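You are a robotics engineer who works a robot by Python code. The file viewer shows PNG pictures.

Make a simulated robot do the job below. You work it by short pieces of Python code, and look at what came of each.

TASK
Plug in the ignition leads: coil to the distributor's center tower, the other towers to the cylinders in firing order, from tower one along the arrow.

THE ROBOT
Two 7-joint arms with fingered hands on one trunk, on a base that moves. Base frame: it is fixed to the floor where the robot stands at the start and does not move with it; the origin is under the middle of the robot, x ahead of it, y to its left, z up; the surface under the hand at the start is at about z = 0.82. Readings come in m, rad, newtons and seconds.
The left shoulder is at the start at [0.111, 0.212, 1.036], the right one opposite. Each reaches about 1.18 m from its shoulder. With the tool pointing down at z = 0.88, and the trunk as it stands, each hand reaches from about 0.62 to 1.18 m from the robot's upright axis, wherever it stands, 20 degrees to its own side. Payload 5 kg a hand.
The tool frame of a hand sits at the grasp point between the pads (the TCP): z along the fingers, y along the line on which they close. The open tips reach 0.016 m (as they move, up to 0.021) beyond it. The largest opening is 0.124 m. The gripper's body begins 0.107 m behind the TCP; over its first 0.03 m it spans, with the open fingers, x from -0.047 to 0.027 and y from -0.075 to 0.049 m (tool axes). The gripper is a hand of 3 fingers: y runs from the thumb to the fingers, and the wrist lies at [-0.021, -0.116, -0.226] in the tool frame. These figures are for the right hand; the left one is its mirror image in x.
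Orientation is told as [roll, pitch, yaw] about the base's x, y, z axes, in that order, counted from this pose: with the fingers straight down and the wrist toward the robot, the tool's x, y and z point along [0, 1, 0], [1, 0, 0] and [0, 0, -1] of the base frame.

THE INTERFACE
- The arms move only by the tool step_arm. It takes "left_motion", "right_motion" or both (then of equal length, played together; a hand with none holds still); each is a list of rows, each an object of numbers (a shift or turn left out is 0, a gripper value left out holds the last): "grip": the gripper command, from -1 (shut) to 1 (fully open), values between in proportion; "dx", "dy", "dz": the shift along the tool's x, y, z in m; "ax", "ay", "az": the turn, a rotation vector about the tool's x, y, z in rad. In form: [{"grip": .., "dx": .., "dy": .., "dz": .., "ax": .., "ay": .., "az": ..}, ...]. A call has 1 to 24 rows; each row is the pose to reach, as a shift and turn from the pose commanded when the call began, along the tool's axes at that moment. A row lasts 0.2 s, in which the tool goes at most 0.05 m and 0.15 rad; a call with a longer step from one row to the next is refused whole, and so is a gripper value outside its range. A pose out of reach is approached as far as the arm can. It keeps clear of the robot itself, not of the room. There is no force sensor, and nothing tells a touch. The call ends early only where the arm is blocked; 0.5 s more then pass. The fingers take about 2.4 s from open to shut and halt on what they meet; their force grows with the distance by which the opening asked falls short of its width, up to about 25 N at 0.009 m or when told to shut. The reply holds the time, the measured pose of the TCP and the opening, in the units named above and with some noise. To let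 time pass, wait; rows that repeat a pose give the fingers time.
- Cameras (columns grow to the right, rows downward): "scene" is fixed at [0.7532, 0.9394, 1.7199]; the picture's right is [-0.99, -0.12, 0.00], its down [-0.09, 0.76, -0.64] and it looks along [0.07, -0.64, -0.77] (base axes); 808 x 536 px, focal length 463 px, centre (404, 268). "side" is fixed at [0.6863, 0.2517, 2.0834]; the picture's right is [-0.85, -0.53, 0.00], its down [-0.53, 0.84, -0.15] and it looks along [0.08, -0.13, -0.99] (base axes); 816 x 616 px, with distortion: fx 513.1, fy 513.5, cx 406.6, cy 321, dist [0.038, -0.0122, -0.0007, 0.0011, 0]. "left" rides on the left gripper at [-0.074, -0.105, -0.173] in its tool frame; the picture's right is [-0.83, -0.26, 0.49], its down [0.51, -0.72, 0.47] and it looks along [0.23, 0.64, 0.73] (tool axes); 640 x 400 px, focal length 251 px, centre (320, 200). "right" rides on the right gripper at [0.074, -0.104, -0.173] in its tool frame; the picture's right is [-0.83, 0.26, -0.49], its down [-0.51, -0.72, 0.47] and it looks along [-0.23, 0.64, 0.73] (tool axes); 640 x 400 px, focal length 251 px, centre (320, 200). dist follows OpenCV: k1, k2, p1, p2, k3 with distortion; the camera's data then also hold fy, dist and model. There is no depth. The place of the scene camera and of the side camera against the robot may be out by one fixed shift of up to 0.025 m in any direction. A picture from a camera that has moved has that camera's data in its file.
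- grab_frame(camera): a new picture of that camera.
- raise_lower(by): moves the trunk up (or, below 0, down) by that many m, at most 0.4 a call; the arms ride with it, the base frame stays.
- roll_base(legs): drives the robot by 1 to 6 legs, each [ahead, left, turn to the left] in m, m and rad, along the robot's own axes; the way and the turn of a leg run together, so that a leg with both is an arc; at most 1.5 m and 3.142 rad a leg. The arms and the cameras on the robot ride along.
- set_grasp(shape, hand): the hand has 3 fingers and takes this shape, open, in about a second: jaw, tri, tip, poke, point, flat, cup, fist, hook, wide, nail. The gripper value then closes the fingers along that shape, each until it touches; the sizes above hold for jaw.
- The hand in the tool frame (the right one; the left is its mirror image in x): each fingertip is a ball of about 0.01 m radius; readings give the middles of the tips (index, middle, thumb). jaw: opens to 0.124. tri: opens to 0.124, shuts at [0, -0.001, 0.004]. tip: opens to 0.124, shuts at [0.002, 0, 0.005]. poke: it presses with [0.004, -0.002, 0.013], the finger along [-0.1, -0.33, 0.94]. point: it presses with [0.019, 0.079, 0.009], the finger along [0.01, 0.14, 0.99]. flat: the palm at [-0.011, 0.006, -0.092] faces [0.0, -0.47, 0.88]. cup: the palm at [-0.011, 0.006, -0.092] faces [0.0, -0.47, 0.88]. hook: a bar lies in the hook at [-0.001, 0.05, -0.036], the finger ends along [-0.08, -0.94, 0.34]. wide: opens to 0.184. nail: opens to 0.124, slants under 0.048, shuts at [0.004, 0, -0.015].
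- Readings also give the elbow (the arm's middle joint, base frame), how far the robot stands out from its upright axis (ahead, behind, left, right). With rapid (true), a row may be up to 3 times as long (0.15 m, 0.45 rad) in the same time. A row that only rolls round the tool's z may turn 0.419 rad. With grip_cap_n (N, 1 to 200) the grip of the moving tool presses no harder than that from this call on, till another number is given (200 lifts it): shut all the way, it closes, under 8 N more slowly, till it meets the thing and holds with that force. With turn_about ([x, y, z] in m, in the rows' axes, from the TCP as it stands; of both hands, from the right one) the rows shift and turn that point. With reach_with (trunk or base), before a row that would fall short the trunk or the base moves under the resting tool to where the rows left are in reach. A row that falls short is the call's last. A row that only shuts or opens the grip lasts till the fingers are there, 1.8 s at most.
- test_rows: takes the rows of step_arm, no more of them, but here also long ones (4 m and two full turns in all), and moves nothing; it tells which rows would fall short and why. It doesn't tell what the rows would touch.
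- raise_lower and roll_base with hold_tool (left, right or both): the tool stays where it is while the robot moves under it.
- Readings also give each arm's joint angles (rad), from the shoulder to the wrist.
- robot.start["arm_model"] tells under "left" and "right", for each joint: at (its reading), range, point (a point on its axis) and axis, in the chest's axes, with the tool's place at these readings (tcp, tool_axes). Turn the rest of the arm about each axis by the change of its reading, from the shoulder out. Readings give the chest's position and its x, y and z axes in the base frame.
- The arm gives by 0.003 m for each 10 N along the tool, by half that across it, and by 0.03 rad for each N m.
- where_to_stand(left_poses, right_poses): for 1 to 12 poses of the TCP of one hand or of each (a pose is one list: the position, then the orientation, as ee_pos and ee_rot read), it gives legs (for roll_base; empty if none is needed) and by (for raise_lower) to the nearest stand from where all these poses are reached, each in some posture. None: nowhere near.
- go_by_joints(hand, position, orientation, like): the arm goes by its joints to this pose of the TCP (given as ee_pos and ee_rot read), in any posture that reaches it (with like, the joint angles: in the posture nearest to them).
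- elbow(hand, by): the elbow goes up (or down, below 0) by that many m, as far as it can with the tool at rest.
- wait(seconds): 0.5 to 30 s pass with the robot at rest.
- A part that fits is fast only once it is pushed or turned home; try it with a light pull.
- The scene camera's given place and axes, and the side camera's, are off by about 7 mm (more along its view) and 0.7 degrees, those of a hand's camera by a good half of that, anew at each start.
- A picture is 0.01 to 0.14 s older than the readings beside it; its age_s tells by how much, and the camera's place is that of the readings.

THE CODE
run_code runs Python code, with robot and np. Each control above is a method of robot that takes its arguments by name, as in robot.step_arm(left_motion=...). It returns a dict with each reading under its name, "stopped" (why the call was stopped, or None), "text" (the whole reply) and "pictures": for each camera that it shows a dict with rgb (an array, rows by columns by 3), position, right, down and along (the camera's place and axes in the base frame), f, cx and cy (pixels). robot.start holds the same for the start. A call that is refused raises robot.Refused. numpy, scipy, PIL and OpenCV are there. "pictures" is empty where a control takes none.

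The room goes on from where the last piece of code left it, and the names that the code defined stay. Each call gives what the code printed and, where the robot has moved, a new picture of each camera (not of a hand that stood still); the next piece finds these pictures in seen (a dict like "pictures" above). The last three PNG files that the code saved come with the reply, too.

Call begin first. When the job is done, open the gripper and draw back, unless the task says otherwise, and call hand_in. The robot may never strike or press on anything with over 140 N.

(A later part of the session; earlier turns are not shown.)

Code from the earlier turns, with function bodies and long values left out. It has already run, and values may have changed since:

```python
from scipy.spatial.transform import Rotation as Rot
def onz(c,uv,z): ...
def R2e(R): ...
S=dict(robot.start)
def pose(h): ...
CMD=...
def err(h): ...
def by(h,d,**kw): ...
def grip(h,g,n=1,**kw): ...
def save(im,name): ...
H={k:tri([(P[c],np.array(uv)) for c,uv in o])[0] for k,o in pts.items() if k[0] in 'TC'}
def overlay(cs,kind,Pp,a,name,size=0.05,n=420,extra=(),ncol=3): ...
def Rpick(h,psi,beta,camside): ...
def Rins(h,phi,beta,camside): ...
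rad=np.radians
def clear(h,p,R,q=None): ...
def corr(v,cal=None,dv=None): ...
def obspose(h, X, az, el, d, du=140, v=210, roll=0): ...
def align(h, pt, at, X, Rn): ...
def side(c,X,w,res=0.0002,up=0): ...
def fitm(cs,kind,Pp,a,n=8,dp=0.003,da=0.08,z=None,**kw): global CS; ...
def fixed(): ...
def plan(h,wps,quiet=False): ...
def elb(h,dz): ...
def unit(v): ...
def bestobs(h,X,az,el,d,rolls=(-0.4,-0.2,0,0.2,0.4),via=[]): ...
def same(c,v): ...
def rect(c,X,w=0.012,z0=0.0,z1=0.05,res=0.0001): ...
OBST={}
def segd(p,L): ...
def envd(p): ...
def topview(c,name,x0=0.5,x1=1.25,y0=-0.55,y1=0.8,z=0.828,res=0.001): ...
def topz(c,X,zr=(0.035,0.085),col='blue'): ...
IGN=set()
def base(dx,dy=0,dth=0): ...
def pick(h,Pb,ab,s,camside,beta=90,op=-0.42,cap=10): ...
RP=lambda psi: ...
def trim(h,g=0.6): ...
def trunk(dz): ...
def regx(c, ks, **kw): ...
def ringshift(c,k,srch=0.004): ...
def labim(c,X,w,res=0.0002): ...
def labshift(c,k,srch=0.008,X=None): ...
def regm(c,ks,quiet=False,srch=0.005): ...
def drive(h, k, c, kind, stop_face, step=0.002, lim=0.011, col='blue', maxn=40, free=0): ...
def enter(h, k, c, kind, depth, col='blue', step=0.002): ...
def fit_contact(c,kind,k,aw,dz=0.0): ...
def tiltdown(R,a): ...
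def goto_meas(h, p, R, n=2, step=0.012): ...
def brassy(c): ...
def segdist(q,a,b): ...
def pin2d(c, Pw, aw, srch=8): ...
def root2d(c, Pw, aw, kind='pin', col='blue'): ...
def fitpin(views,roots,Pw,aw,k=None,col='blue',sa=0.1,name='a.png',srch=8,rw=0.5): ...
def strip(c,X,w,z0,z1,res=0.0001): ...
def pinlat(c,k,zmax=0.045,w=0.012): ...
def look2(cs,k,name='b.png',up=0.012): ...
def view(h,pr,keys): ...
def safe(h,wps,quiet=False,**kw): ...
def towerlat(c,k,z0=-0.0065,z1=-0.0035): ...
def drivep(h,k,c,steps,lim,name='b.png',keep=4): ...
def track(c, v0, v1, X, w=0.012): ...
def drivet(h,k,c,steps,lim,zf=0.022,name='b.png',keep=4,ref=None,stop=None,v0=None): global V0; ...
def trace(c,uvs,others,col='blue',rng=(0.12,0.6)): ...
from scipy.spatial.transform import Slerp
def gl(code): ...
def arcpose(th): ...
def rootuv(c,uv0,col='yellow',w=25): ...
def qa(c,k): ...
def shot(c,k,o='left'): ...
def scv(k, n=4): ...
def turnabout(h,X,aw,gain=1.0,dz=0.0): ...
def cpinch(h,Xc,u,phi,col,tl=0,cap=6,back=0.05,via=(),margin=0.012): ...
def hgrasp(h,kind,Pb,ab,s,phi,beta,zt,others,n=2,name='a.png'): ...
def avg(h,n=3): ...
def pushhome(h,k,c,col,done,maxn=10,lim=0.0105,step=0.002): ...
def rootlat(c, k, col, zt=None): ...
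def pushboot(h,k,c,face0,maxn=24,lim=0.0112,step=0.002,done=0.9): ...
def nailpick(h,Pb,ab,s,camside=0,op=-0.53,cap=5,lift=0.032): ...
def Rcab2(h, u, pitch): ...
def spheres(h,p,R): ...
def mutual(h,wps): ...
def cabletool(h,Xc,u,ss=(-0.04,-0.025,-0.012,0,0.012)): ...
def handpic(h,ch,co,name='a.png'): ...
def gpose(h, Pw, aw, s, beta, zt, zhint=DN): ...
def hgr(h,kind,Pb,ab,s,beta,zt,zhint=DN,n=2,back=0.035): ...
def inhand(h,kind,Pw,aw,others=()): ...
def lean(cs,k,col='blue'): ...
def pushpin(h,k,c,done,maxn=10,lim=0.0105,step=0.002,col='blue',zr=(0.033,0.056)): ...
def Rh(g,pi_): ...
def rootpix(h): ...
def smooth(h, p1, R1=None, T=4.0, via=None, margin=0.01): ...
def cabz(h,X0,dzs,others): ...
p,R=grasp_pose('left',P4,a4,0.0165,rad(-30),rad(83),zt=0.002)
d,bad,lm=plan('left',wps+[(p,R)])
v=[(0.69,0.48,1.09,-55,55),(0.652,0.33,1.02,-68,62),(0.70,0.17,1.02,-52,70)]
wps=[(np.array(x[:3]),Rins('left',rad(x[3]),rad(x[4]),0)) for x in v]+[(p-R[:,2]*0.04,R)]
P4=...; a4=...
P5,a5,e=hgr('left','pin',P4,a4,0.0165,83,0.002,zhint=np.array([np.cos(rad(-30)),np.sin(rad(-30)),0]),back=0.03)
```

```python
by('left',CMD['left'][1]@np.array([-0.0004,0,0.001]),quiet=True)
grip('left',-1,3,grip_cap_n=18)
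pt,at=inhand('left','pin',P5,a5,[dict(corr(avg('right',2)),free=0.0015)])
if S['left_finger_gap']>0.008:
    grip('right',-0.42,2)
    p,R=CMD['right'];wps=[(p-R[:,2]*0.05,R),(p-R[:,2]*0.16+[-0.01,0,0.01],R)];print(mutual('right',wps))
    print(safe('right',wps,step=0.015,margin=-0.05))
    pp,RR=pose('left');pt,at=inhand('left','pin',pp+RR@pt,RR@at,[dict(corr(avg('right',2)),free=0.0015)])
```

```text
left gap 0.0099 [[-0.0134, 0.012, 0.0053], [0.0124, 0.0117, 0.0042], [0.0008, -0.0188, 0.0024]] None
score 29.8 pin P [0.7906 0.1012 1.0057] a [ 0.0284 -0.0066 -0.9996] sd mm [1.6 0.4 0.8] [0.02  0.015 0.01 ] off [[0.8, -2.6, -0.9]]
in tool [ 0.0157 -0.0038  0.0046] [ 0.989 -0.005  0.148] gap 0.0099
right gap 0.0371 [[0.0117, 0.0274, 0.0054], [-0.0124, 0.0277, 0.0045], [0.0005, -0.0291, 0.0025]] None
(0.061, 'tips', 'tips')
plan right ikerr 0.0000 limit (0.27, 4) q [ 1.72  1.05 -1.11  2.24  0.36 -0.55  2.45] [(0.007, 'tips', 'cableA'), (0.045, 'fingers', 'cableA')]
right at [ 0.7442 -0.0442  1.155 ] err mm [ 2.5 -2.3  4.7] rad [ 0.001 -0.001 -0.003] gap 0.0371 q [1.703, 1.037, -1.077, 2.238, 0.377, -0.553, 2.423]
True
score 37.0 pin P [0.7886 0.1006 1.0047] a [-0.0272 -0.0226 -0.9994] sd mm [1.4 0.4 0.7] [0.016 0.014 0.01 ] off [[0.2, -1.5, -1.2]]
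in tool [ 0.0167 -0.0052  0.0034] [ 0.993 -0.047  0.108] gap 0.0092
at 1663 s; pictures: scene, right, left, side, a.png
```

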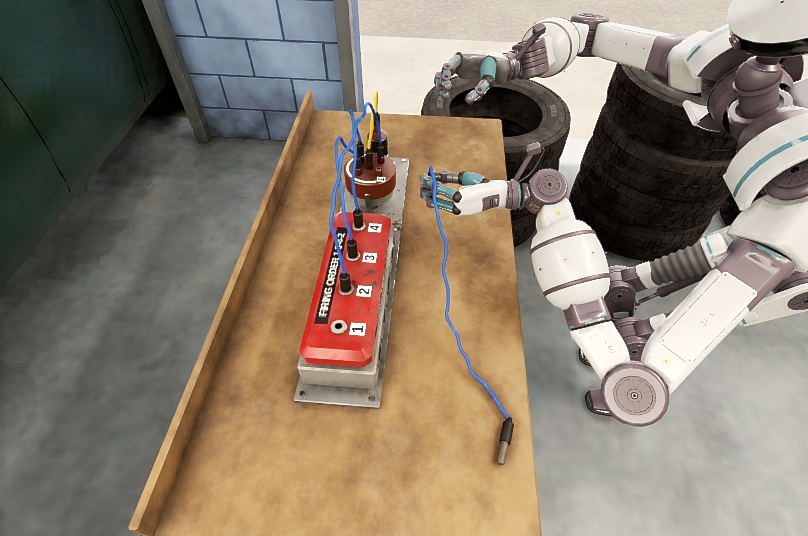

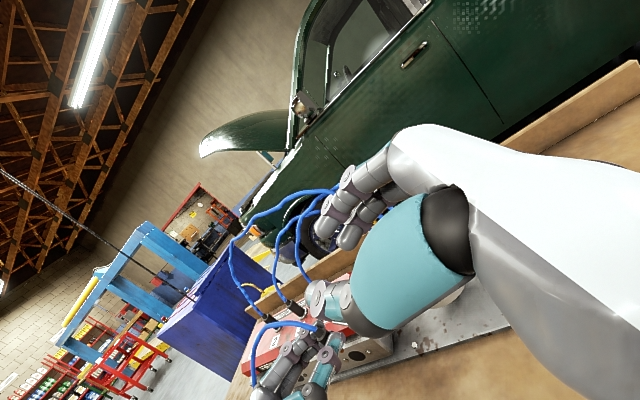

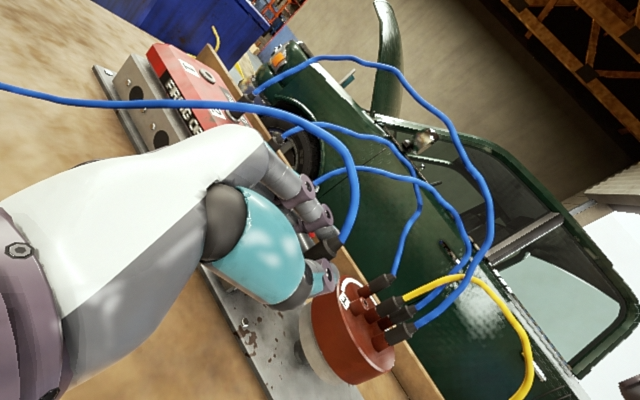

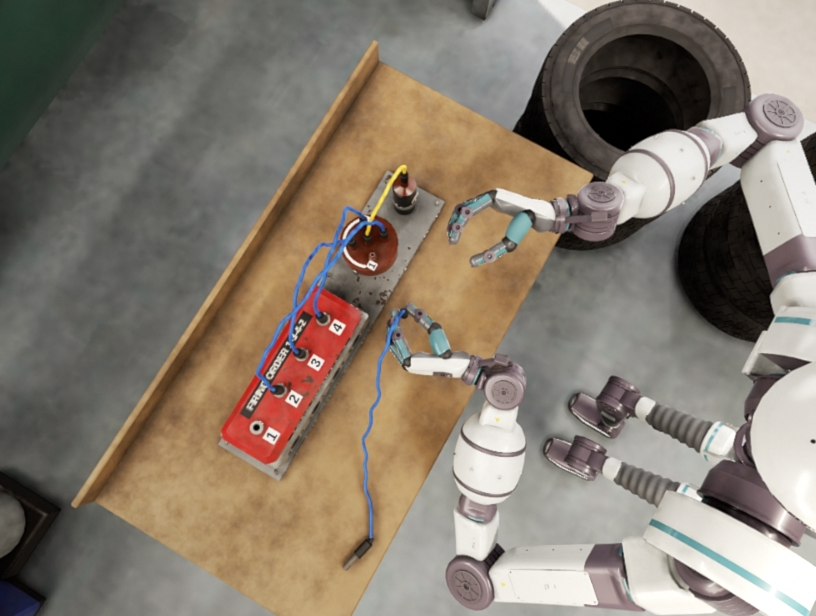

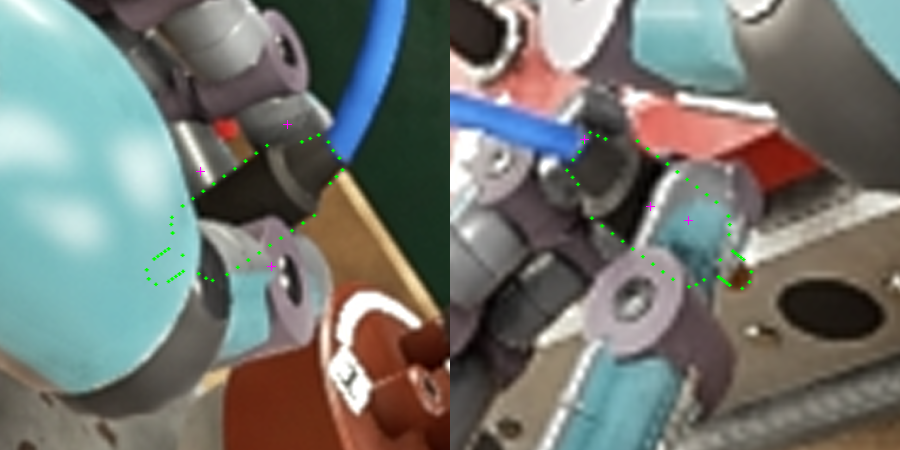

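```python
IGN.add('A') if isinstance(IGN,set) else IGN.append('A')
p1,R1=align('left',pt,at,H['T1']+[0,0,0.028],Rins('left',rad(-44),rad(84),0));print(p1,R2e(R1))
Rm=Slerp([0,1],Rot.from_matrix([CMD['left'][1],R1]))(0.7).as_matrix()
wps=[(p1+[-0.05,0.035,0.018],Rm),(p1,R1)]
print(mutual('left',wps));print(safe('left',wps,step=0.01,astep=0.04,margin=0.005),S['left_elbow'])
print(clear('left',*pose('left'),S['left_joint angles'])[:4])
X1=H['T1']+[0,0,0.008]
for az,el,d in((-165,13,0.33),(-130,13,0.35),(-122,13,0.37)):
    bestobs('right',X1,az,el,d,rolls=(-0.3,0,0.3))
```

```text
[0.9204 0.0264 1.0249] [-1.4621 -0.0472  0.8028]
(0.07, 'cam', 'tips')
plan left ikerr 0.0000 limit (0.4, 4) q [ 1.37  0.55 -0.87  1.89 -0.22 -0.96  2.54] [(0.015, 'tips', 'cableY'), (0.032, 'fingers', 'cableC')]
left at [0.9207 0.0277 1.0246] err mm [ 0.3  1.3 -0.3] rad [-0.001 -0.     0.003] gap 0.0092 q [1.368, 0.548, -0.873, 1.89, -0.223, -0.969, 2.538]
True [0.4248, 0.4359, 0.8804]
[(0.016, 'tips', 'cableY'), (0.032, 'fingers', 'cableC'), (0.033, 'forearm', 'table'), (0.039, 'forearm', 'table')]
-165 -0.3 [ 0.818 -0.107  1.074] [-0.54 -0.89  0.58] plan right ikerr 0.0000 limit (0.26, 4) q [ 2.05  0.91 -1.58  2.23 -0.15 -1.17  1.29] [(0.09, 'fingers', 'cableY'), (0.104, 'tips', 'cableY')]
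-165 0 [ 0.814 -0.12   1.043] [-0.07 -0.92  0.13] plan right ikerr 0.0000 limit (0.25, 4) q [ 1.93  0.93 -1.51  2.23 -0.15 -1.22  1.53] [(0.096, 'fingers', 'cableY'), (0.117, 'tips', 'coil')]
-165 0.3 [ 0.807 -0.123  1.01 ] [ 0.36 -0.82 -0.27] plan right ikerr 0.0000 limit (0.24, 4) q [ 1.82  0.93 -1.44  2.24 -0.15 -1.27  1.78] [(0.109, 'tips', 'cap'), (0.11, 'fingers', 'cableY')]
-130 -0.3 [ 0.897 -0.156  1.078] [-0.54 -0.89  1.19] plan right ikerr 0.0000 limit (0.36, 4) q [ 1.9   1.04 -1.35  1.8  -0.31  0.02  1.44] [(0.028, 'tips', 'cableY'), (0.031, 'fingers', 'cableY')]
-130 0 [ 0.902 -0.169  1.047] [-0.07 -0.92  0.75] plan right ikerr 0.0000 limit (0.39, 4) q [ 1.9   1.05 -1.4   1.79 -0.16 -0.04  1.57] [(0.022, 'fingers', 'cableY'), (0.027, 'tips', 'cableY')]
-130 0.3 [ 0.898 -0.176  1.015] [ 0.36 -0.82  0.34] plan right ikerr 0.0000 limit (0.4, 4) q [ 1.89  1.06 -1.44  1.79 -0.01 -0.09  1.7 ] [(0.02, 'fingers', 'cableY'), (0.028, 'tips', 'coil')]
-122 -0.3 [ 0.912 -0.174  1.083] [-0.54 -0.89  1.33] plan right ikerr 0.0000 limit (0.38, 4) q [ 1.85  1.01 -1.25  1.65 -0.31  0.29  1.42] [(0.019, 'tips', 'cableY'), (0.029, 'fingers', 'cableY')]
-122 0 [ 0.918 -0.186  1.052] [-0.07 -0.92  0.88] plan right ikerr 0.0000 limit (0.42, 4) q [ 1.91  1.02 -1.38  1.63 -0.15  0.23  1.56] [(0.019, 'tips', 'cableY'), (0.021, 'fingers', 'cableY')]
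-122 0.3 [ 0.916 -0.193  1.019] [ 0.36 -0.82  0.48] plan right ikerr 0.0000 limit (0.44, 4) q [ 1.97  1.04 -1.52  1.63  0.01  0.18  1.71] [(0.018, 'fingers', 'cableY'), (0.024, 'tips', 'cableY')]
at 1668 s; pictures: scene, left, side
```

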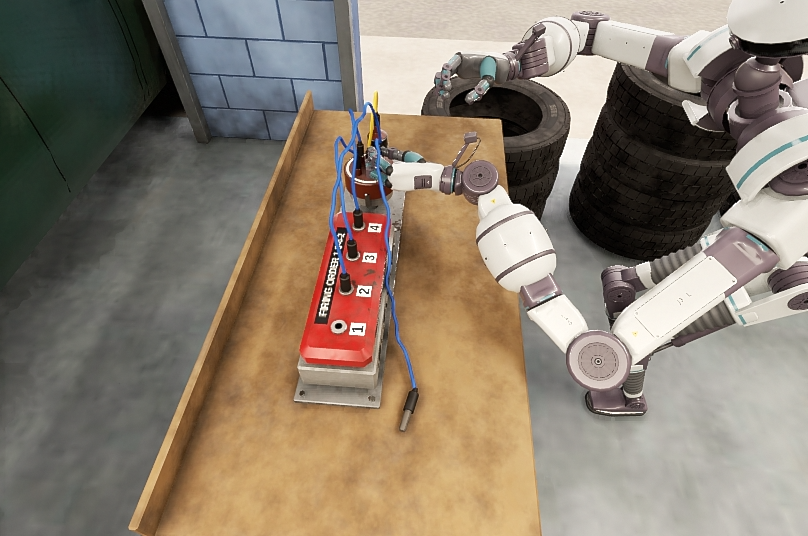

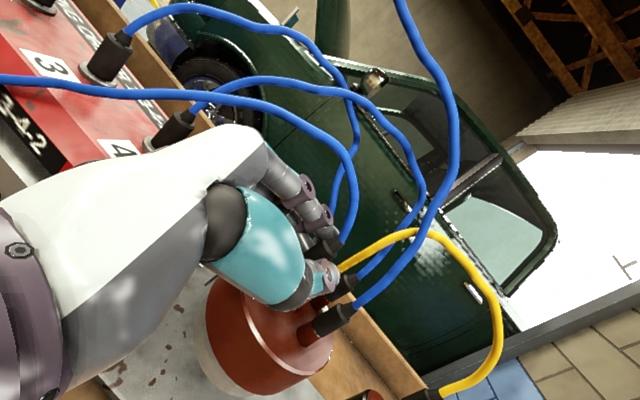

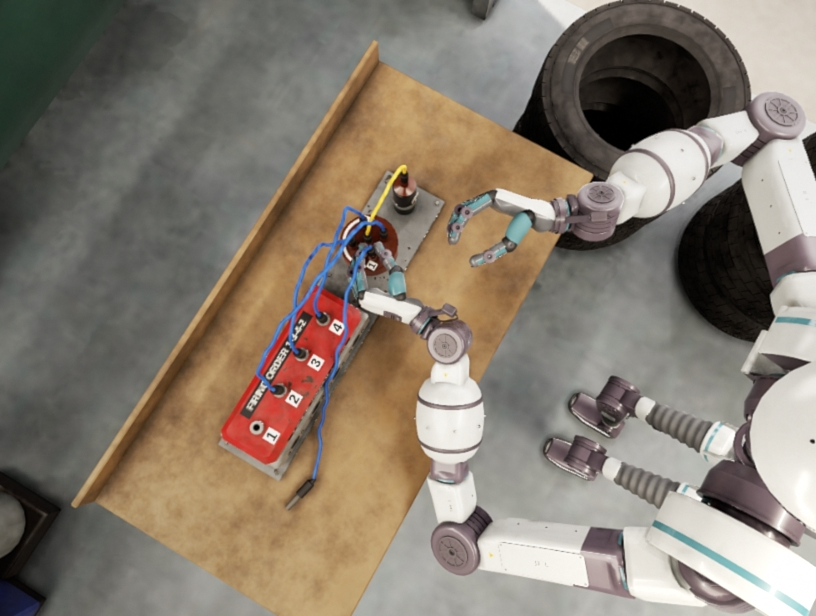

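```python
V1=obspose('right',X1,rad(-166),rad(13),0.33,roll=-0.1);V2=obspose('right',X1,rad(-128),rad(13),0.37,roll=-0.25)
print(mutual('right',[V1,V2]))
print(safe('right',[(V1[0]+[-0.02,-0.02,0.03],V1[1]),V2]))
robot.wait(seconds=0.5);cB=regm(corr(avg('right')),['T1'])
print(safe('right',[V1]))
robot.wait(seconds=0.5);cA=regm(corr(avg('right')),['T1'])
d,a=look2([cA,cB],'T1',up=0.014);a=lean([cA,cB],'T1')
save(np.hstack([side(c,H['T1'],0.045,res=0.00014,up=0.03) for c in(cA,cB)]),'a.png')
```

```text
(0.069, 'tips', 'cam')
plan right ikerr 0.0000 limit (0.21, 4) q [ 1.89  1.07 -1.33  1.78 -0.26  0.09  1.44] [(0.037, 'tips', 'cableY'), (0.041, 'fingers', 'cableY')]
right at [ 0.8945 -0.1738  1.0795] err mm [1.6 0.7 1.7] rad [-0.    -0.003  0.002] gap 0.0372 q [1.876, 1.063, -1.319, 1.777, -0.281, 0.094, 1.454]
True
regm right [-0.6  0.5  0.2  0.7  0.1  2.1] res px [-0. -0.]
plan right ikerr 0.0000 limit (0.28, 4) q [ 1.88  0.91 -1.43  2.24 -0.16 -1.22  1.39] [(0.047, 'fingers', 'cableY'), (0.047, 'tips', 'cableY')]
right at [ 0.8135 -0.1139  1.0558] err mm [0.4 0.6 2.2] rad [ 0.001  0.004 -0.   ] gap 0.0372 q [1.969, 0.918, -1.518, 2.236, -0.141, -1.229, 1.44]
True
regm right [-0.1  0.3 -0.1  0.1  0.3  0.8] res px [-0. -0.]
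  tower -0.25 r 8.7 {'top': 23.8, 'bot': 15.0, 'u': -4.29, 'sl': -0.11}
  tower -1.01 r 8.1 {'top': 28.8, 'bot': 18.0, 'u': -5.12, 'sl': -0.1}
tip offset mm [-2.28  3.42] lean [ 0.053 -0.098] lat [-3.87 -3.91]
  root z 68.6 u -6.7 pin u -4.3 slope 0.047
  root z 78.0 u -9.0 pin u -5.1 slope 0.068
lean [ 0.06  -0.034]
at 1678 s; pictures: scene, right, side, b.png, a.png
```

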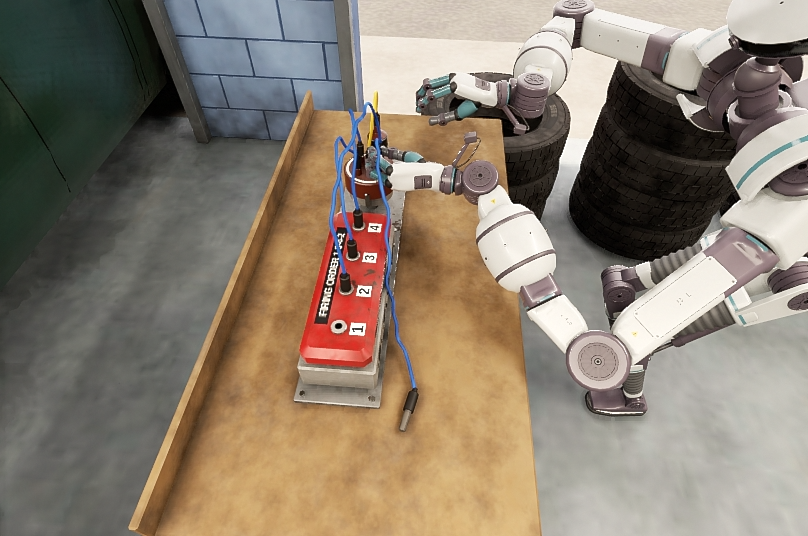

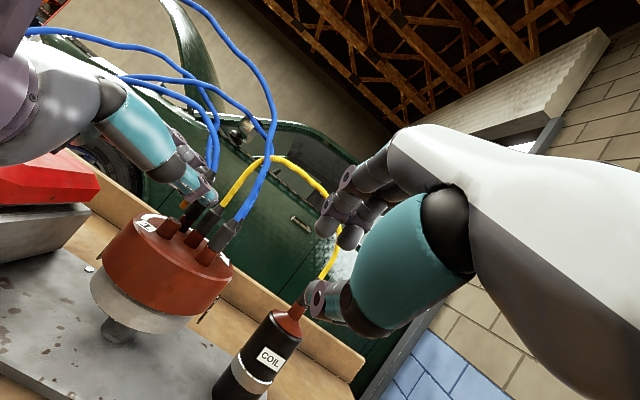

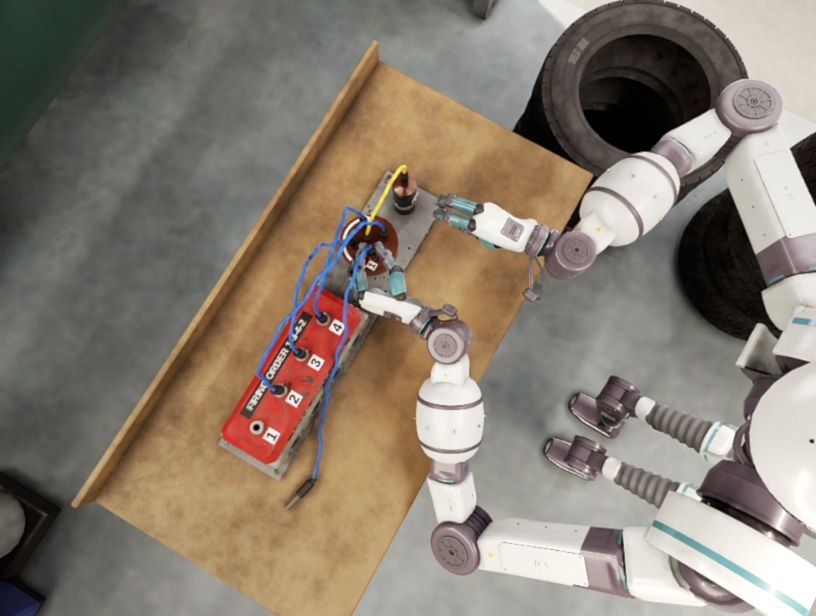

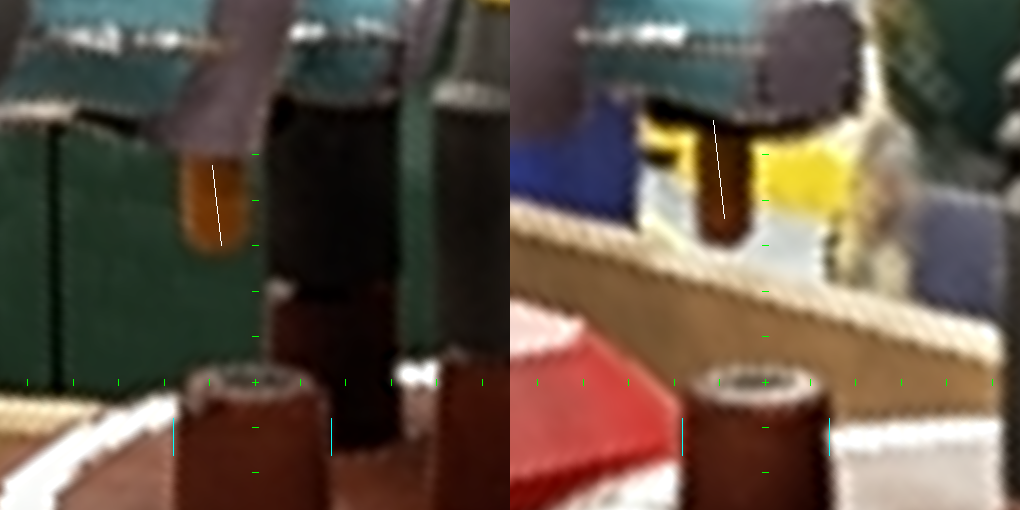

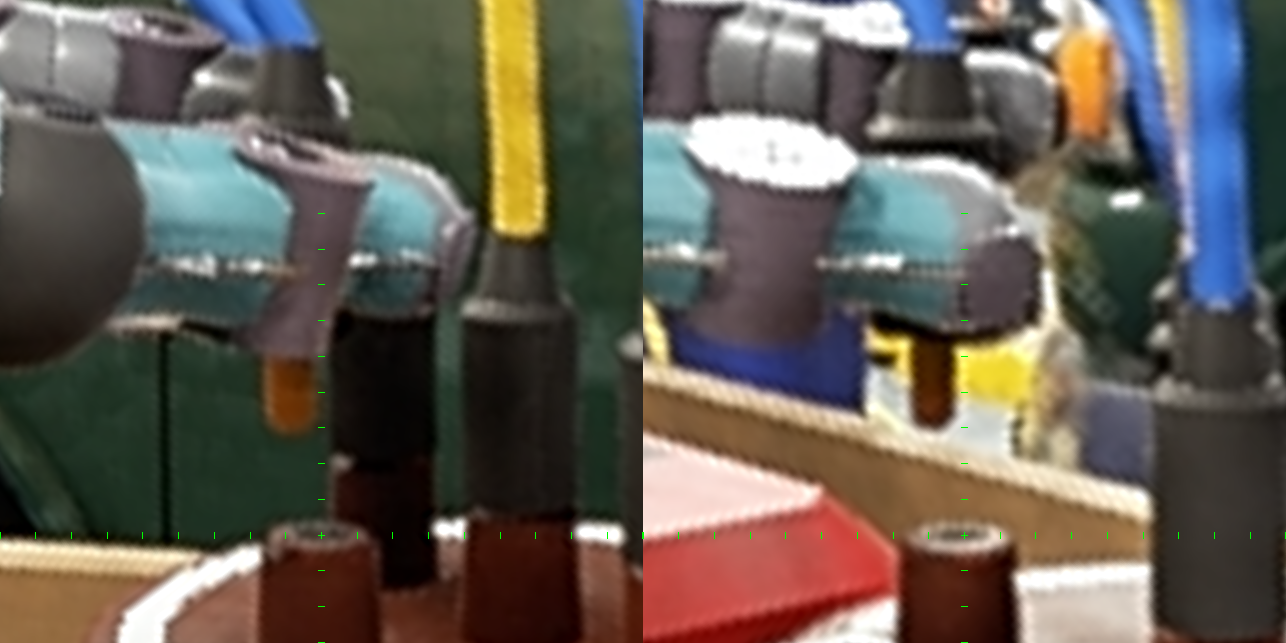

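```python
by('left',[0.0012,-0.0040,-0.004],step=0.004,quiet=True)
by('left',[0,0,-0.007],step=0.004)
robot.wait(seconds=0.5);cA=same(cA,avg('right'))
print(safe('right',[V2]))
robot.wait(seconds=0.5);cB=regm(corr(avg('right')),['T1'],srch=0.003)
d,a=look2([cA,cB],'T1',up=0.008)
save(np.hstack([side(c,H['T1'],0.04,res=0.00014,up=0.025) for c in(cA,cB)]),'a.png')
```

```text
left at [0.9218 0.0243 1.0147] err mm [0.2 1.9 0.8] rad [-0.001 -0.     0.003] gap 0.0086 q [1.363, 0.541, -0.885, 1.876, -0.248, -0.958, 2.555]
plan right ikerr 0.0000 limit (0.44, 4) q [ 1.87  1.06 -1.31  1.78 -0.31  0.09  1.48] [(0.037, 'tips', 'cableY'), (0.041, 'fingers', 'cableY')]
right at [ 0.8953 -0.1763  1.0789] err mm [ 2.4 -1.8  1.1] rad [-0.002 -0.003  0.003] gap 0.0372 q [1.864, 1.065, -1.306, 1.777, -0.326, 0.094, 1.492]
True
regm right [-0.2  0.4  0.7  1.6 -0.9  1.1] res px [ 0. -0.]
  tower -0.12 r 8.7 {'top': 12.0, 'bot': 3.8, 'u': 0.74, 'sl': -0.08}
  tower -0.54 r 8.1 {'top': 15.7, 'bot': 3.6, 'u': -0.28, 'sl': 0.04}
tip offset mm [-0.7  -1.17] lean [-0.137 -0.115] lat [0.97 0.17]
at 1684 s; pictures: scene, right, left, side, b.png, a.png
```

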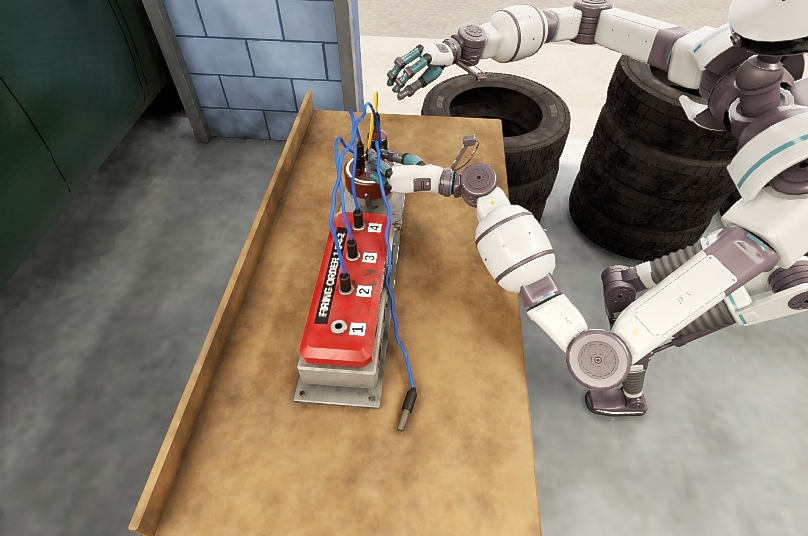

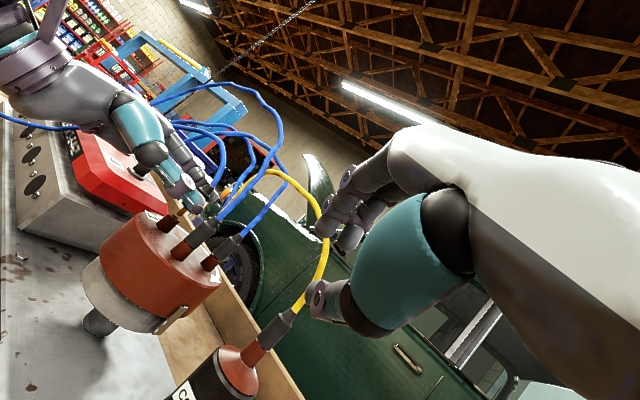

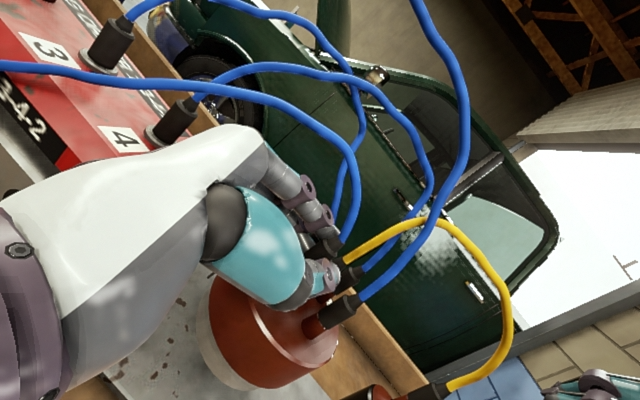

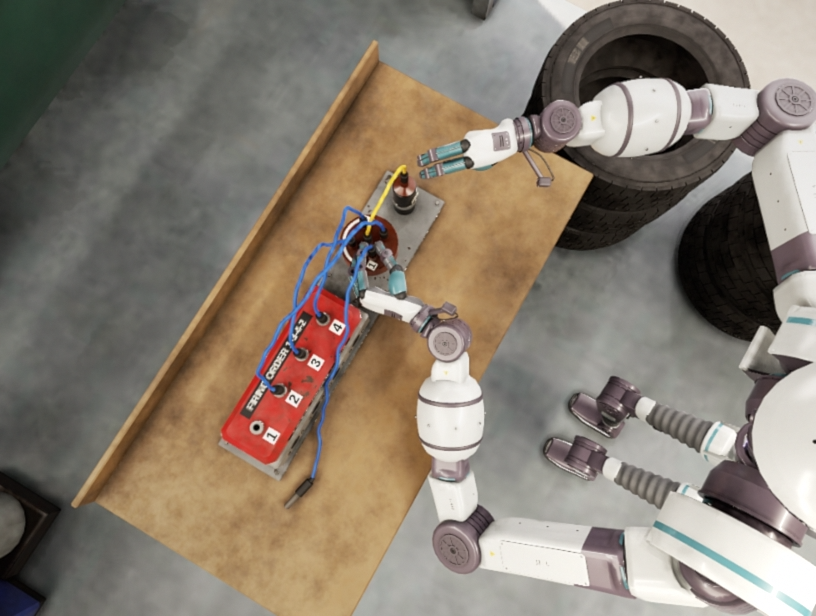

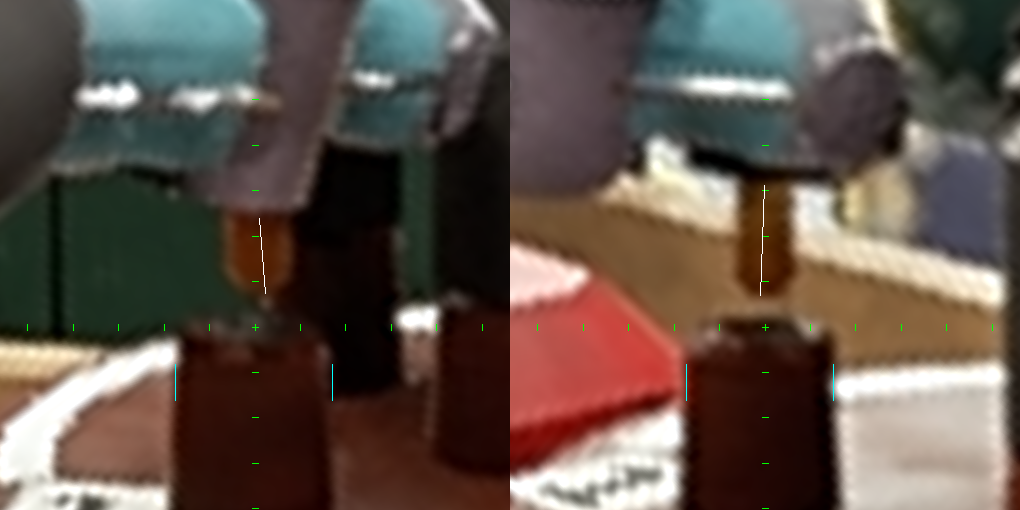

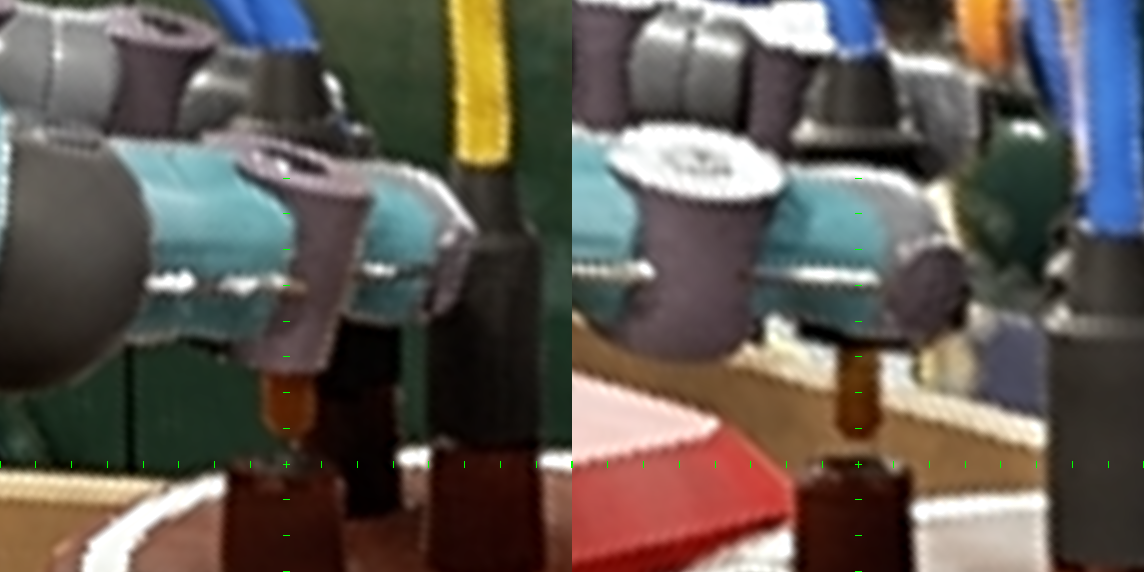

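```python
drivep('left','T1',cB,[[0.0,0.0005,-0.008],0.003],0.0045)
t=topz(same(cB,avg('right')),H['T1'],(0.038,0.056));print(t,clear('left',*pose('left'),S['left_joint angles'])[:4])
```

```text
cmd 1.0059 [0.9219 0.0251 1.0074] [0.3 2.2 1.5] [-0.001 -0.     0.003] brass top 7.8 u -0.5 gap 0.0086
cmd 1.0029 [0.9218 0.0241 1.0055] [0.2 1.2 2.6] [-0.002 -0.002  0.004] brass top 8.4 u 0.4 gap 0.0083
48.5 [(0.01, 'tips', 'towers'), (0.022, 'fingers', 'towers'), (0.029, 'forearm', 'table'), (0.029, 'knuckle', 'engine')]
at 1686 s; pictures: scene, left, side, b.png
```

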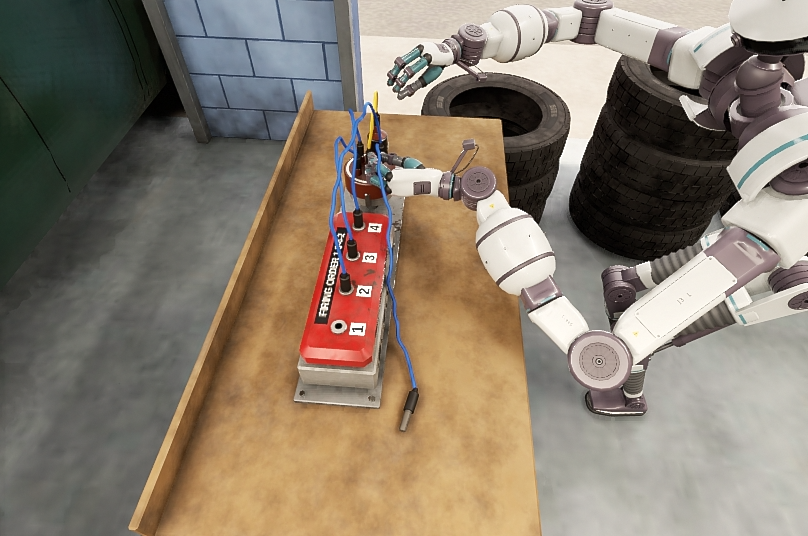

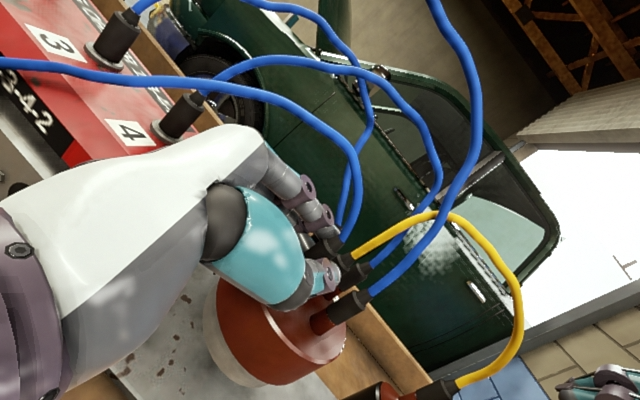

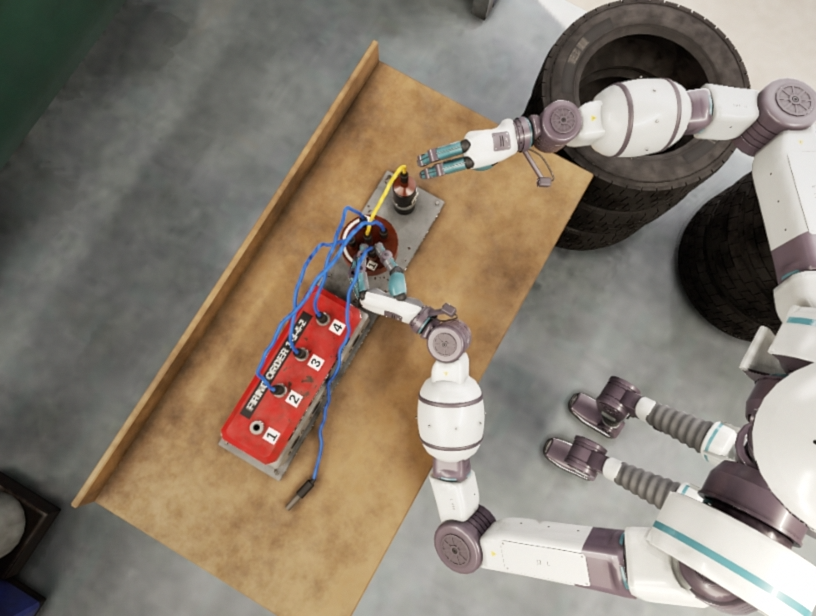

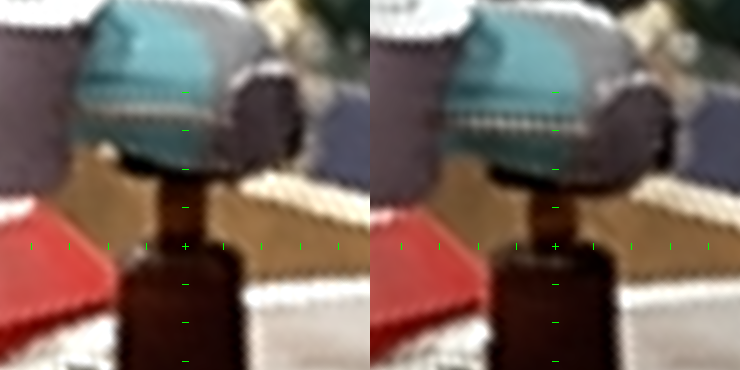

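```python
t=pushpin('left','T1',cB,39.8,maxn=9,lim=0.009,step=0.002)
print(clear('left',*pose('left'),S['left_joint angles'])[:4])
```

```text
cmd 1.0009 z 1.0034 [0.3 0.7 2.5] [-0.002 -0.002  0.004] top 45.9 u -1.3 gap 0.0082 elb 0.872
cmd 0.9989 z 1.0023 [-0.5  0.3  3.4] [ 0.001 -0.005  0.004] top 44.6 u -1.2 gap 0.0082 elb 0.875
cmd 0.9969 z 1.0016 [-0.5  0.8  4.7] [-0.001 -0.006  0.004] top 44.2 u -1.5 gap 0.0082 elb 0.870
cmd 0.9949 z 0.9998 [-1.7  1.8  4.9] [-0.002 -0.008  0.002] top 42.8 u -1.4 gap 0.008 elb 0.867
cmd 0.9929 z 0.9994 [-0.4  2.1  6.5] [ 0.001 -0.009  0.003] top 42.0 u -1.0 gap 0.0085 elb 0.870
cmd 0.9909 z 0.9949 [-0.1 -0.   4. ] [-0.004 -0.006  0.003] top 38.7 u -0.8 gap 0.0085 elb 0.870
[(-0.001, 'tips', 'towers'), (0.014, 'fingers', 'cap'), (0.02, 'knuckle', 'engine'), (0.021, 'forearm', 'table')]
at 1692 s; pictures: scene, left, side, b.png
```

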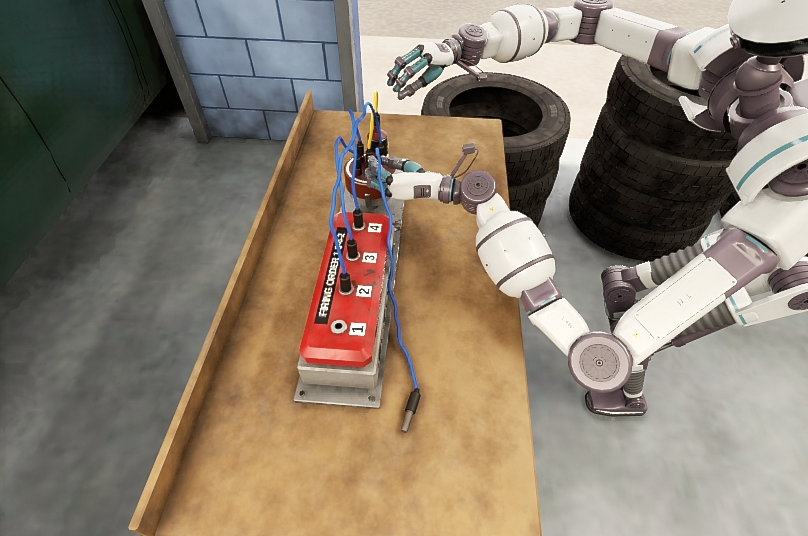

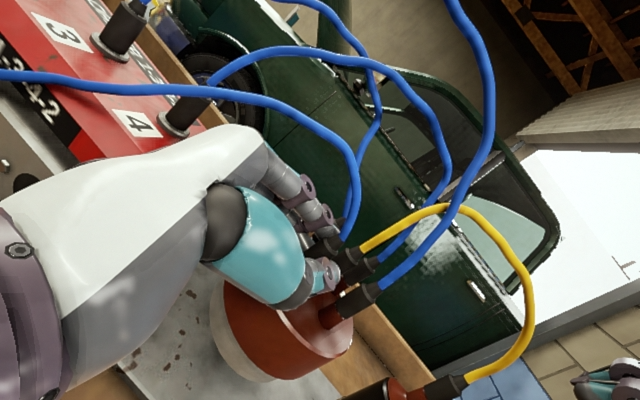

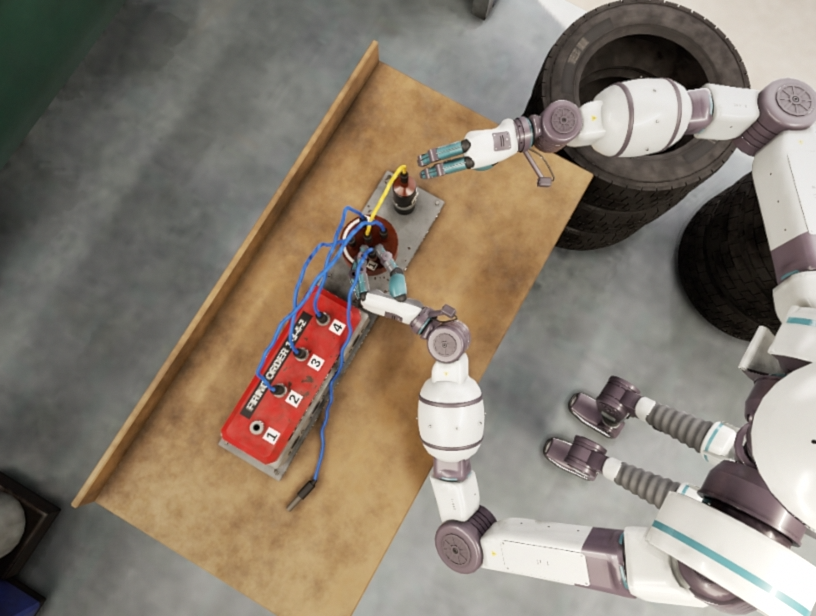

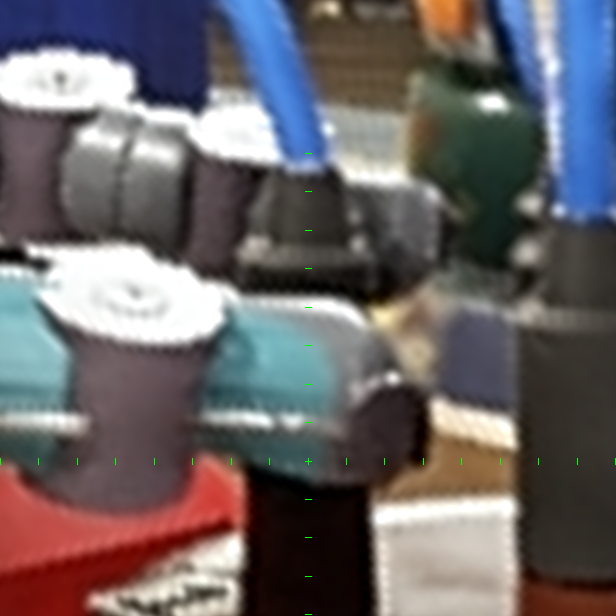

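```python
t=pushpin('left','T1',cB,30,maxn=2,lim=0.0085,step=0.002)
by('left',[0,0,err('left')[0][2]-0.001],step=0.003,quiet=True);print(np.round(err('left')[0]*1000,1))
grip('left',-0.56,2)
R=CMD['left'][1];by('left',-R[:,2]*0.036+[0,0,0.001],step=0.008,quiet=True)
print(safe('left',[(CMD['left'][0]+[-0.07,0.01,0.005],R),(CMD['left'][0]+[-0.15,0.04,0.04],R)],margin=0.002,step=0.015))
robot.wait(seconds=0.5);cB=same(cB,avg('right'))
for k,col in(('T1','blue'),('T4','blue')):print(k,topz(cB,H[k],(0.033,0.047),col))
save(side(cB,H['T1']*0.6+H['T4']*0.4,0.055,res=0.00014,up=0.02),'b.png')
```

```text
cmd 0.9889 z 0.9947 [-0.3 -0.   5.8] [-0.003 -0.009  0.002] top 38.6 u -0.6 gap 0.0078 elb 0.867
cmd 0.9869 z 0.9944 [-0.5 -0.1  7.5] [-0.004 -0.008  0.004] top 38.2 u -0.4 gap 0.0076 elb 0.867
[-0.2 -0.2  1.7]
left gap 0.0277 [[-0.0118, 0.0238, 0.0053], [0.0114, 0.0237, 0.0049], [-0.0001, -0.0249, 0.0039]] None
plan left ikerr 0.0000 limit (0.16, 4) q [ 1.17  0.81 -0.81  2.36 -0.23 -1.15  2.58] [(0.024, 'knuckle', 'engine'), (0.027, 'tips', 'cap')]
left at [0.7452 0.0889 1.0384] err mm [-0.6  1.2  0.1] rad [ 0.001 -0.001  0.005] gap 0.0277 q [1.171, 0.808, -0.815, 2.36, -0.234, -1.155, 2.588]
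True
T1 38.900000000000006
T4 38.800000000000004
at 1703 s; pictures: scene, left, side, b.png
```

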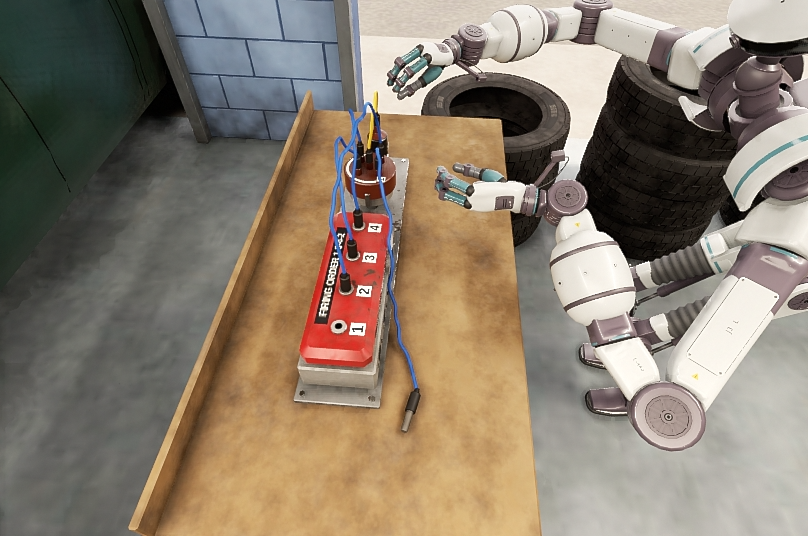

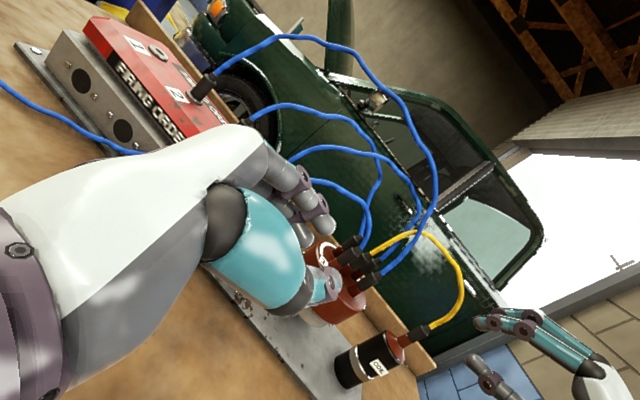

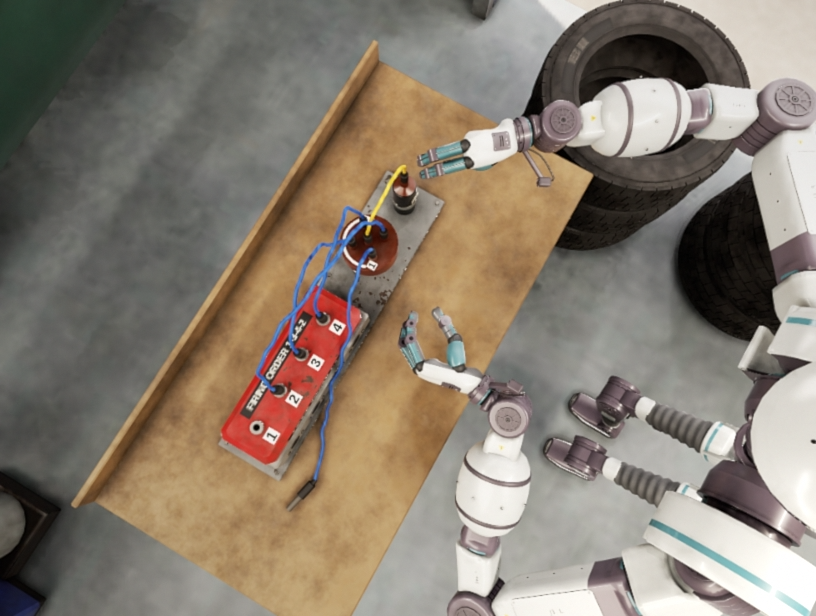

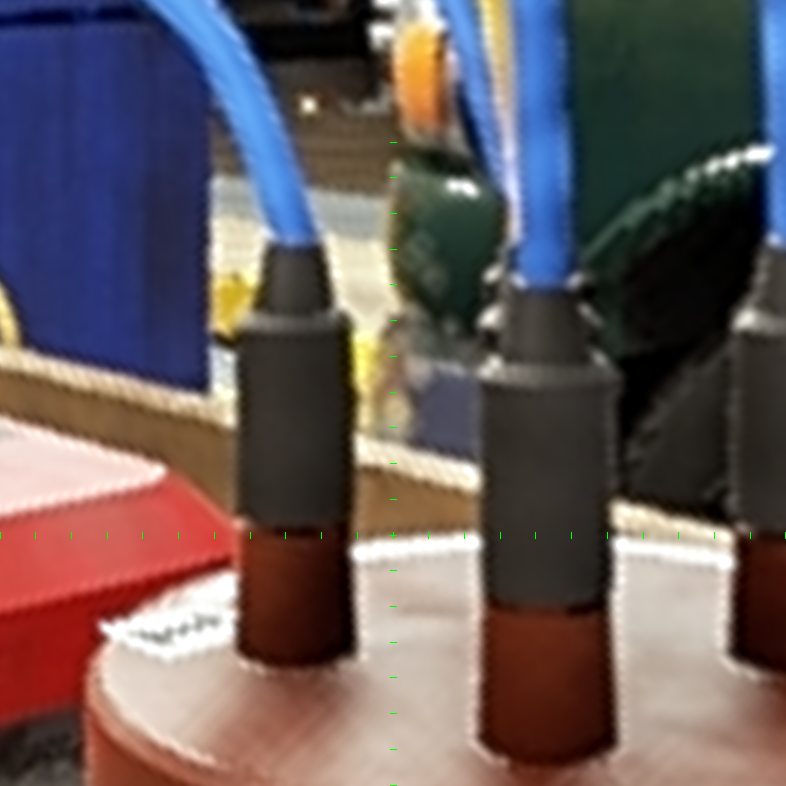

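```python
fx=fixed()
P0=onz(fx[1],np.array([298,498.]),0.8297);P1=onz(fx[1],np.array([313,482.]),0.8297);print(P0,P1)
Pb,ab=fitm(fx,'boot',P0,unit(P0-P1),z=0.8297)
OBST['A']=np.array([[0.9185,0.0222,0.98],[0.9185,0.0222,1.02],[0.905,0.06,1.07],[0.88,0.15,1.05],[0.86,0.25,0.97],[0.84,0.35,0.89],[0.81,0.44,0.84]]);IGN.clear()
Rp=Rpick('left',np.arctan2(ab[1],ab[0]),rad(90),0);Cc=Pb-ab*0.022;print(R2e(Rp))
grip('left',-0.42,1)
sl_=Slerp([0,1],Rot.from_matrix([CMD['left'][1],Rp]))
wps=[(np.array([0.745,0.25,1.06]),sl_(0.35).as_matrix()),(np.array([0.76,0.45,1.03]),sl_(0.8).as_matrix()),(Cc+[0,0,0.14],Rp),(Cc+[0,0,0.07],Rp)]
print(safe('left',wps,margin=0.008),S['left_elbow'])
cl=corr(avg('left'))
P2,a2=fitm([cl]+[dict(f_,free=0.003) for f_ in fx],'boot',Pb,ab,z=0.8297,n=4,dp=0.001,da=0.02)
overlay(CS,'boot',P2,a2,'a.png',0.07);print(P2-Pb)
```

```text
[0.7822 0.5727 0.8297] [0.7724 0.5249 0.8297]
score 65.0 boot P [0.7793 0.5662 0.8297] a [0.1845 0.9828 0.01  ] sd mm [0.3 0.5 0.4] [0.01  0.01  0.019] off []
[ 0.      0.     -0.1855]
left gap 0.034 [[-0.0116, 0.0276, 0.0054], [0.0125, 0.028, 0.0049], [0.0012, -0.0293, 0.0042]] None
plan left ikerr 0.0000 limit (0.16, 4) q [ 1.58  1.35 -0.98  1.66  1.39 -0.98  0.1 ] [(0.012, 'fingers', 'engine'), (0.014, 'knuckle', 'engine')]
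left at [0.7762 0.5443 0.8985] err mm [ 1.  -0.2 -0.9] rad [-0.001  0.003 -0.   ] gap 0.034 q [1.595, 1.346, -0.991, 1.655, 1.396, -0.984, 0.105]
True [0.2344, 0.6699, 1.1017]
score 93.4 boot P [0.7813 0.5683 0.8297] a [ 0.2018  0.9794 -0.01  ] sd mm [0.3 0.5 0.4] [0.008 0.01  0.015] off [[1.4, -1.4, 0.3], [0.1, 2.1, 0.5]]
[0.002  0.0021 0.0001]
at 1710 s; pictures: scene, left, side, a.png
```

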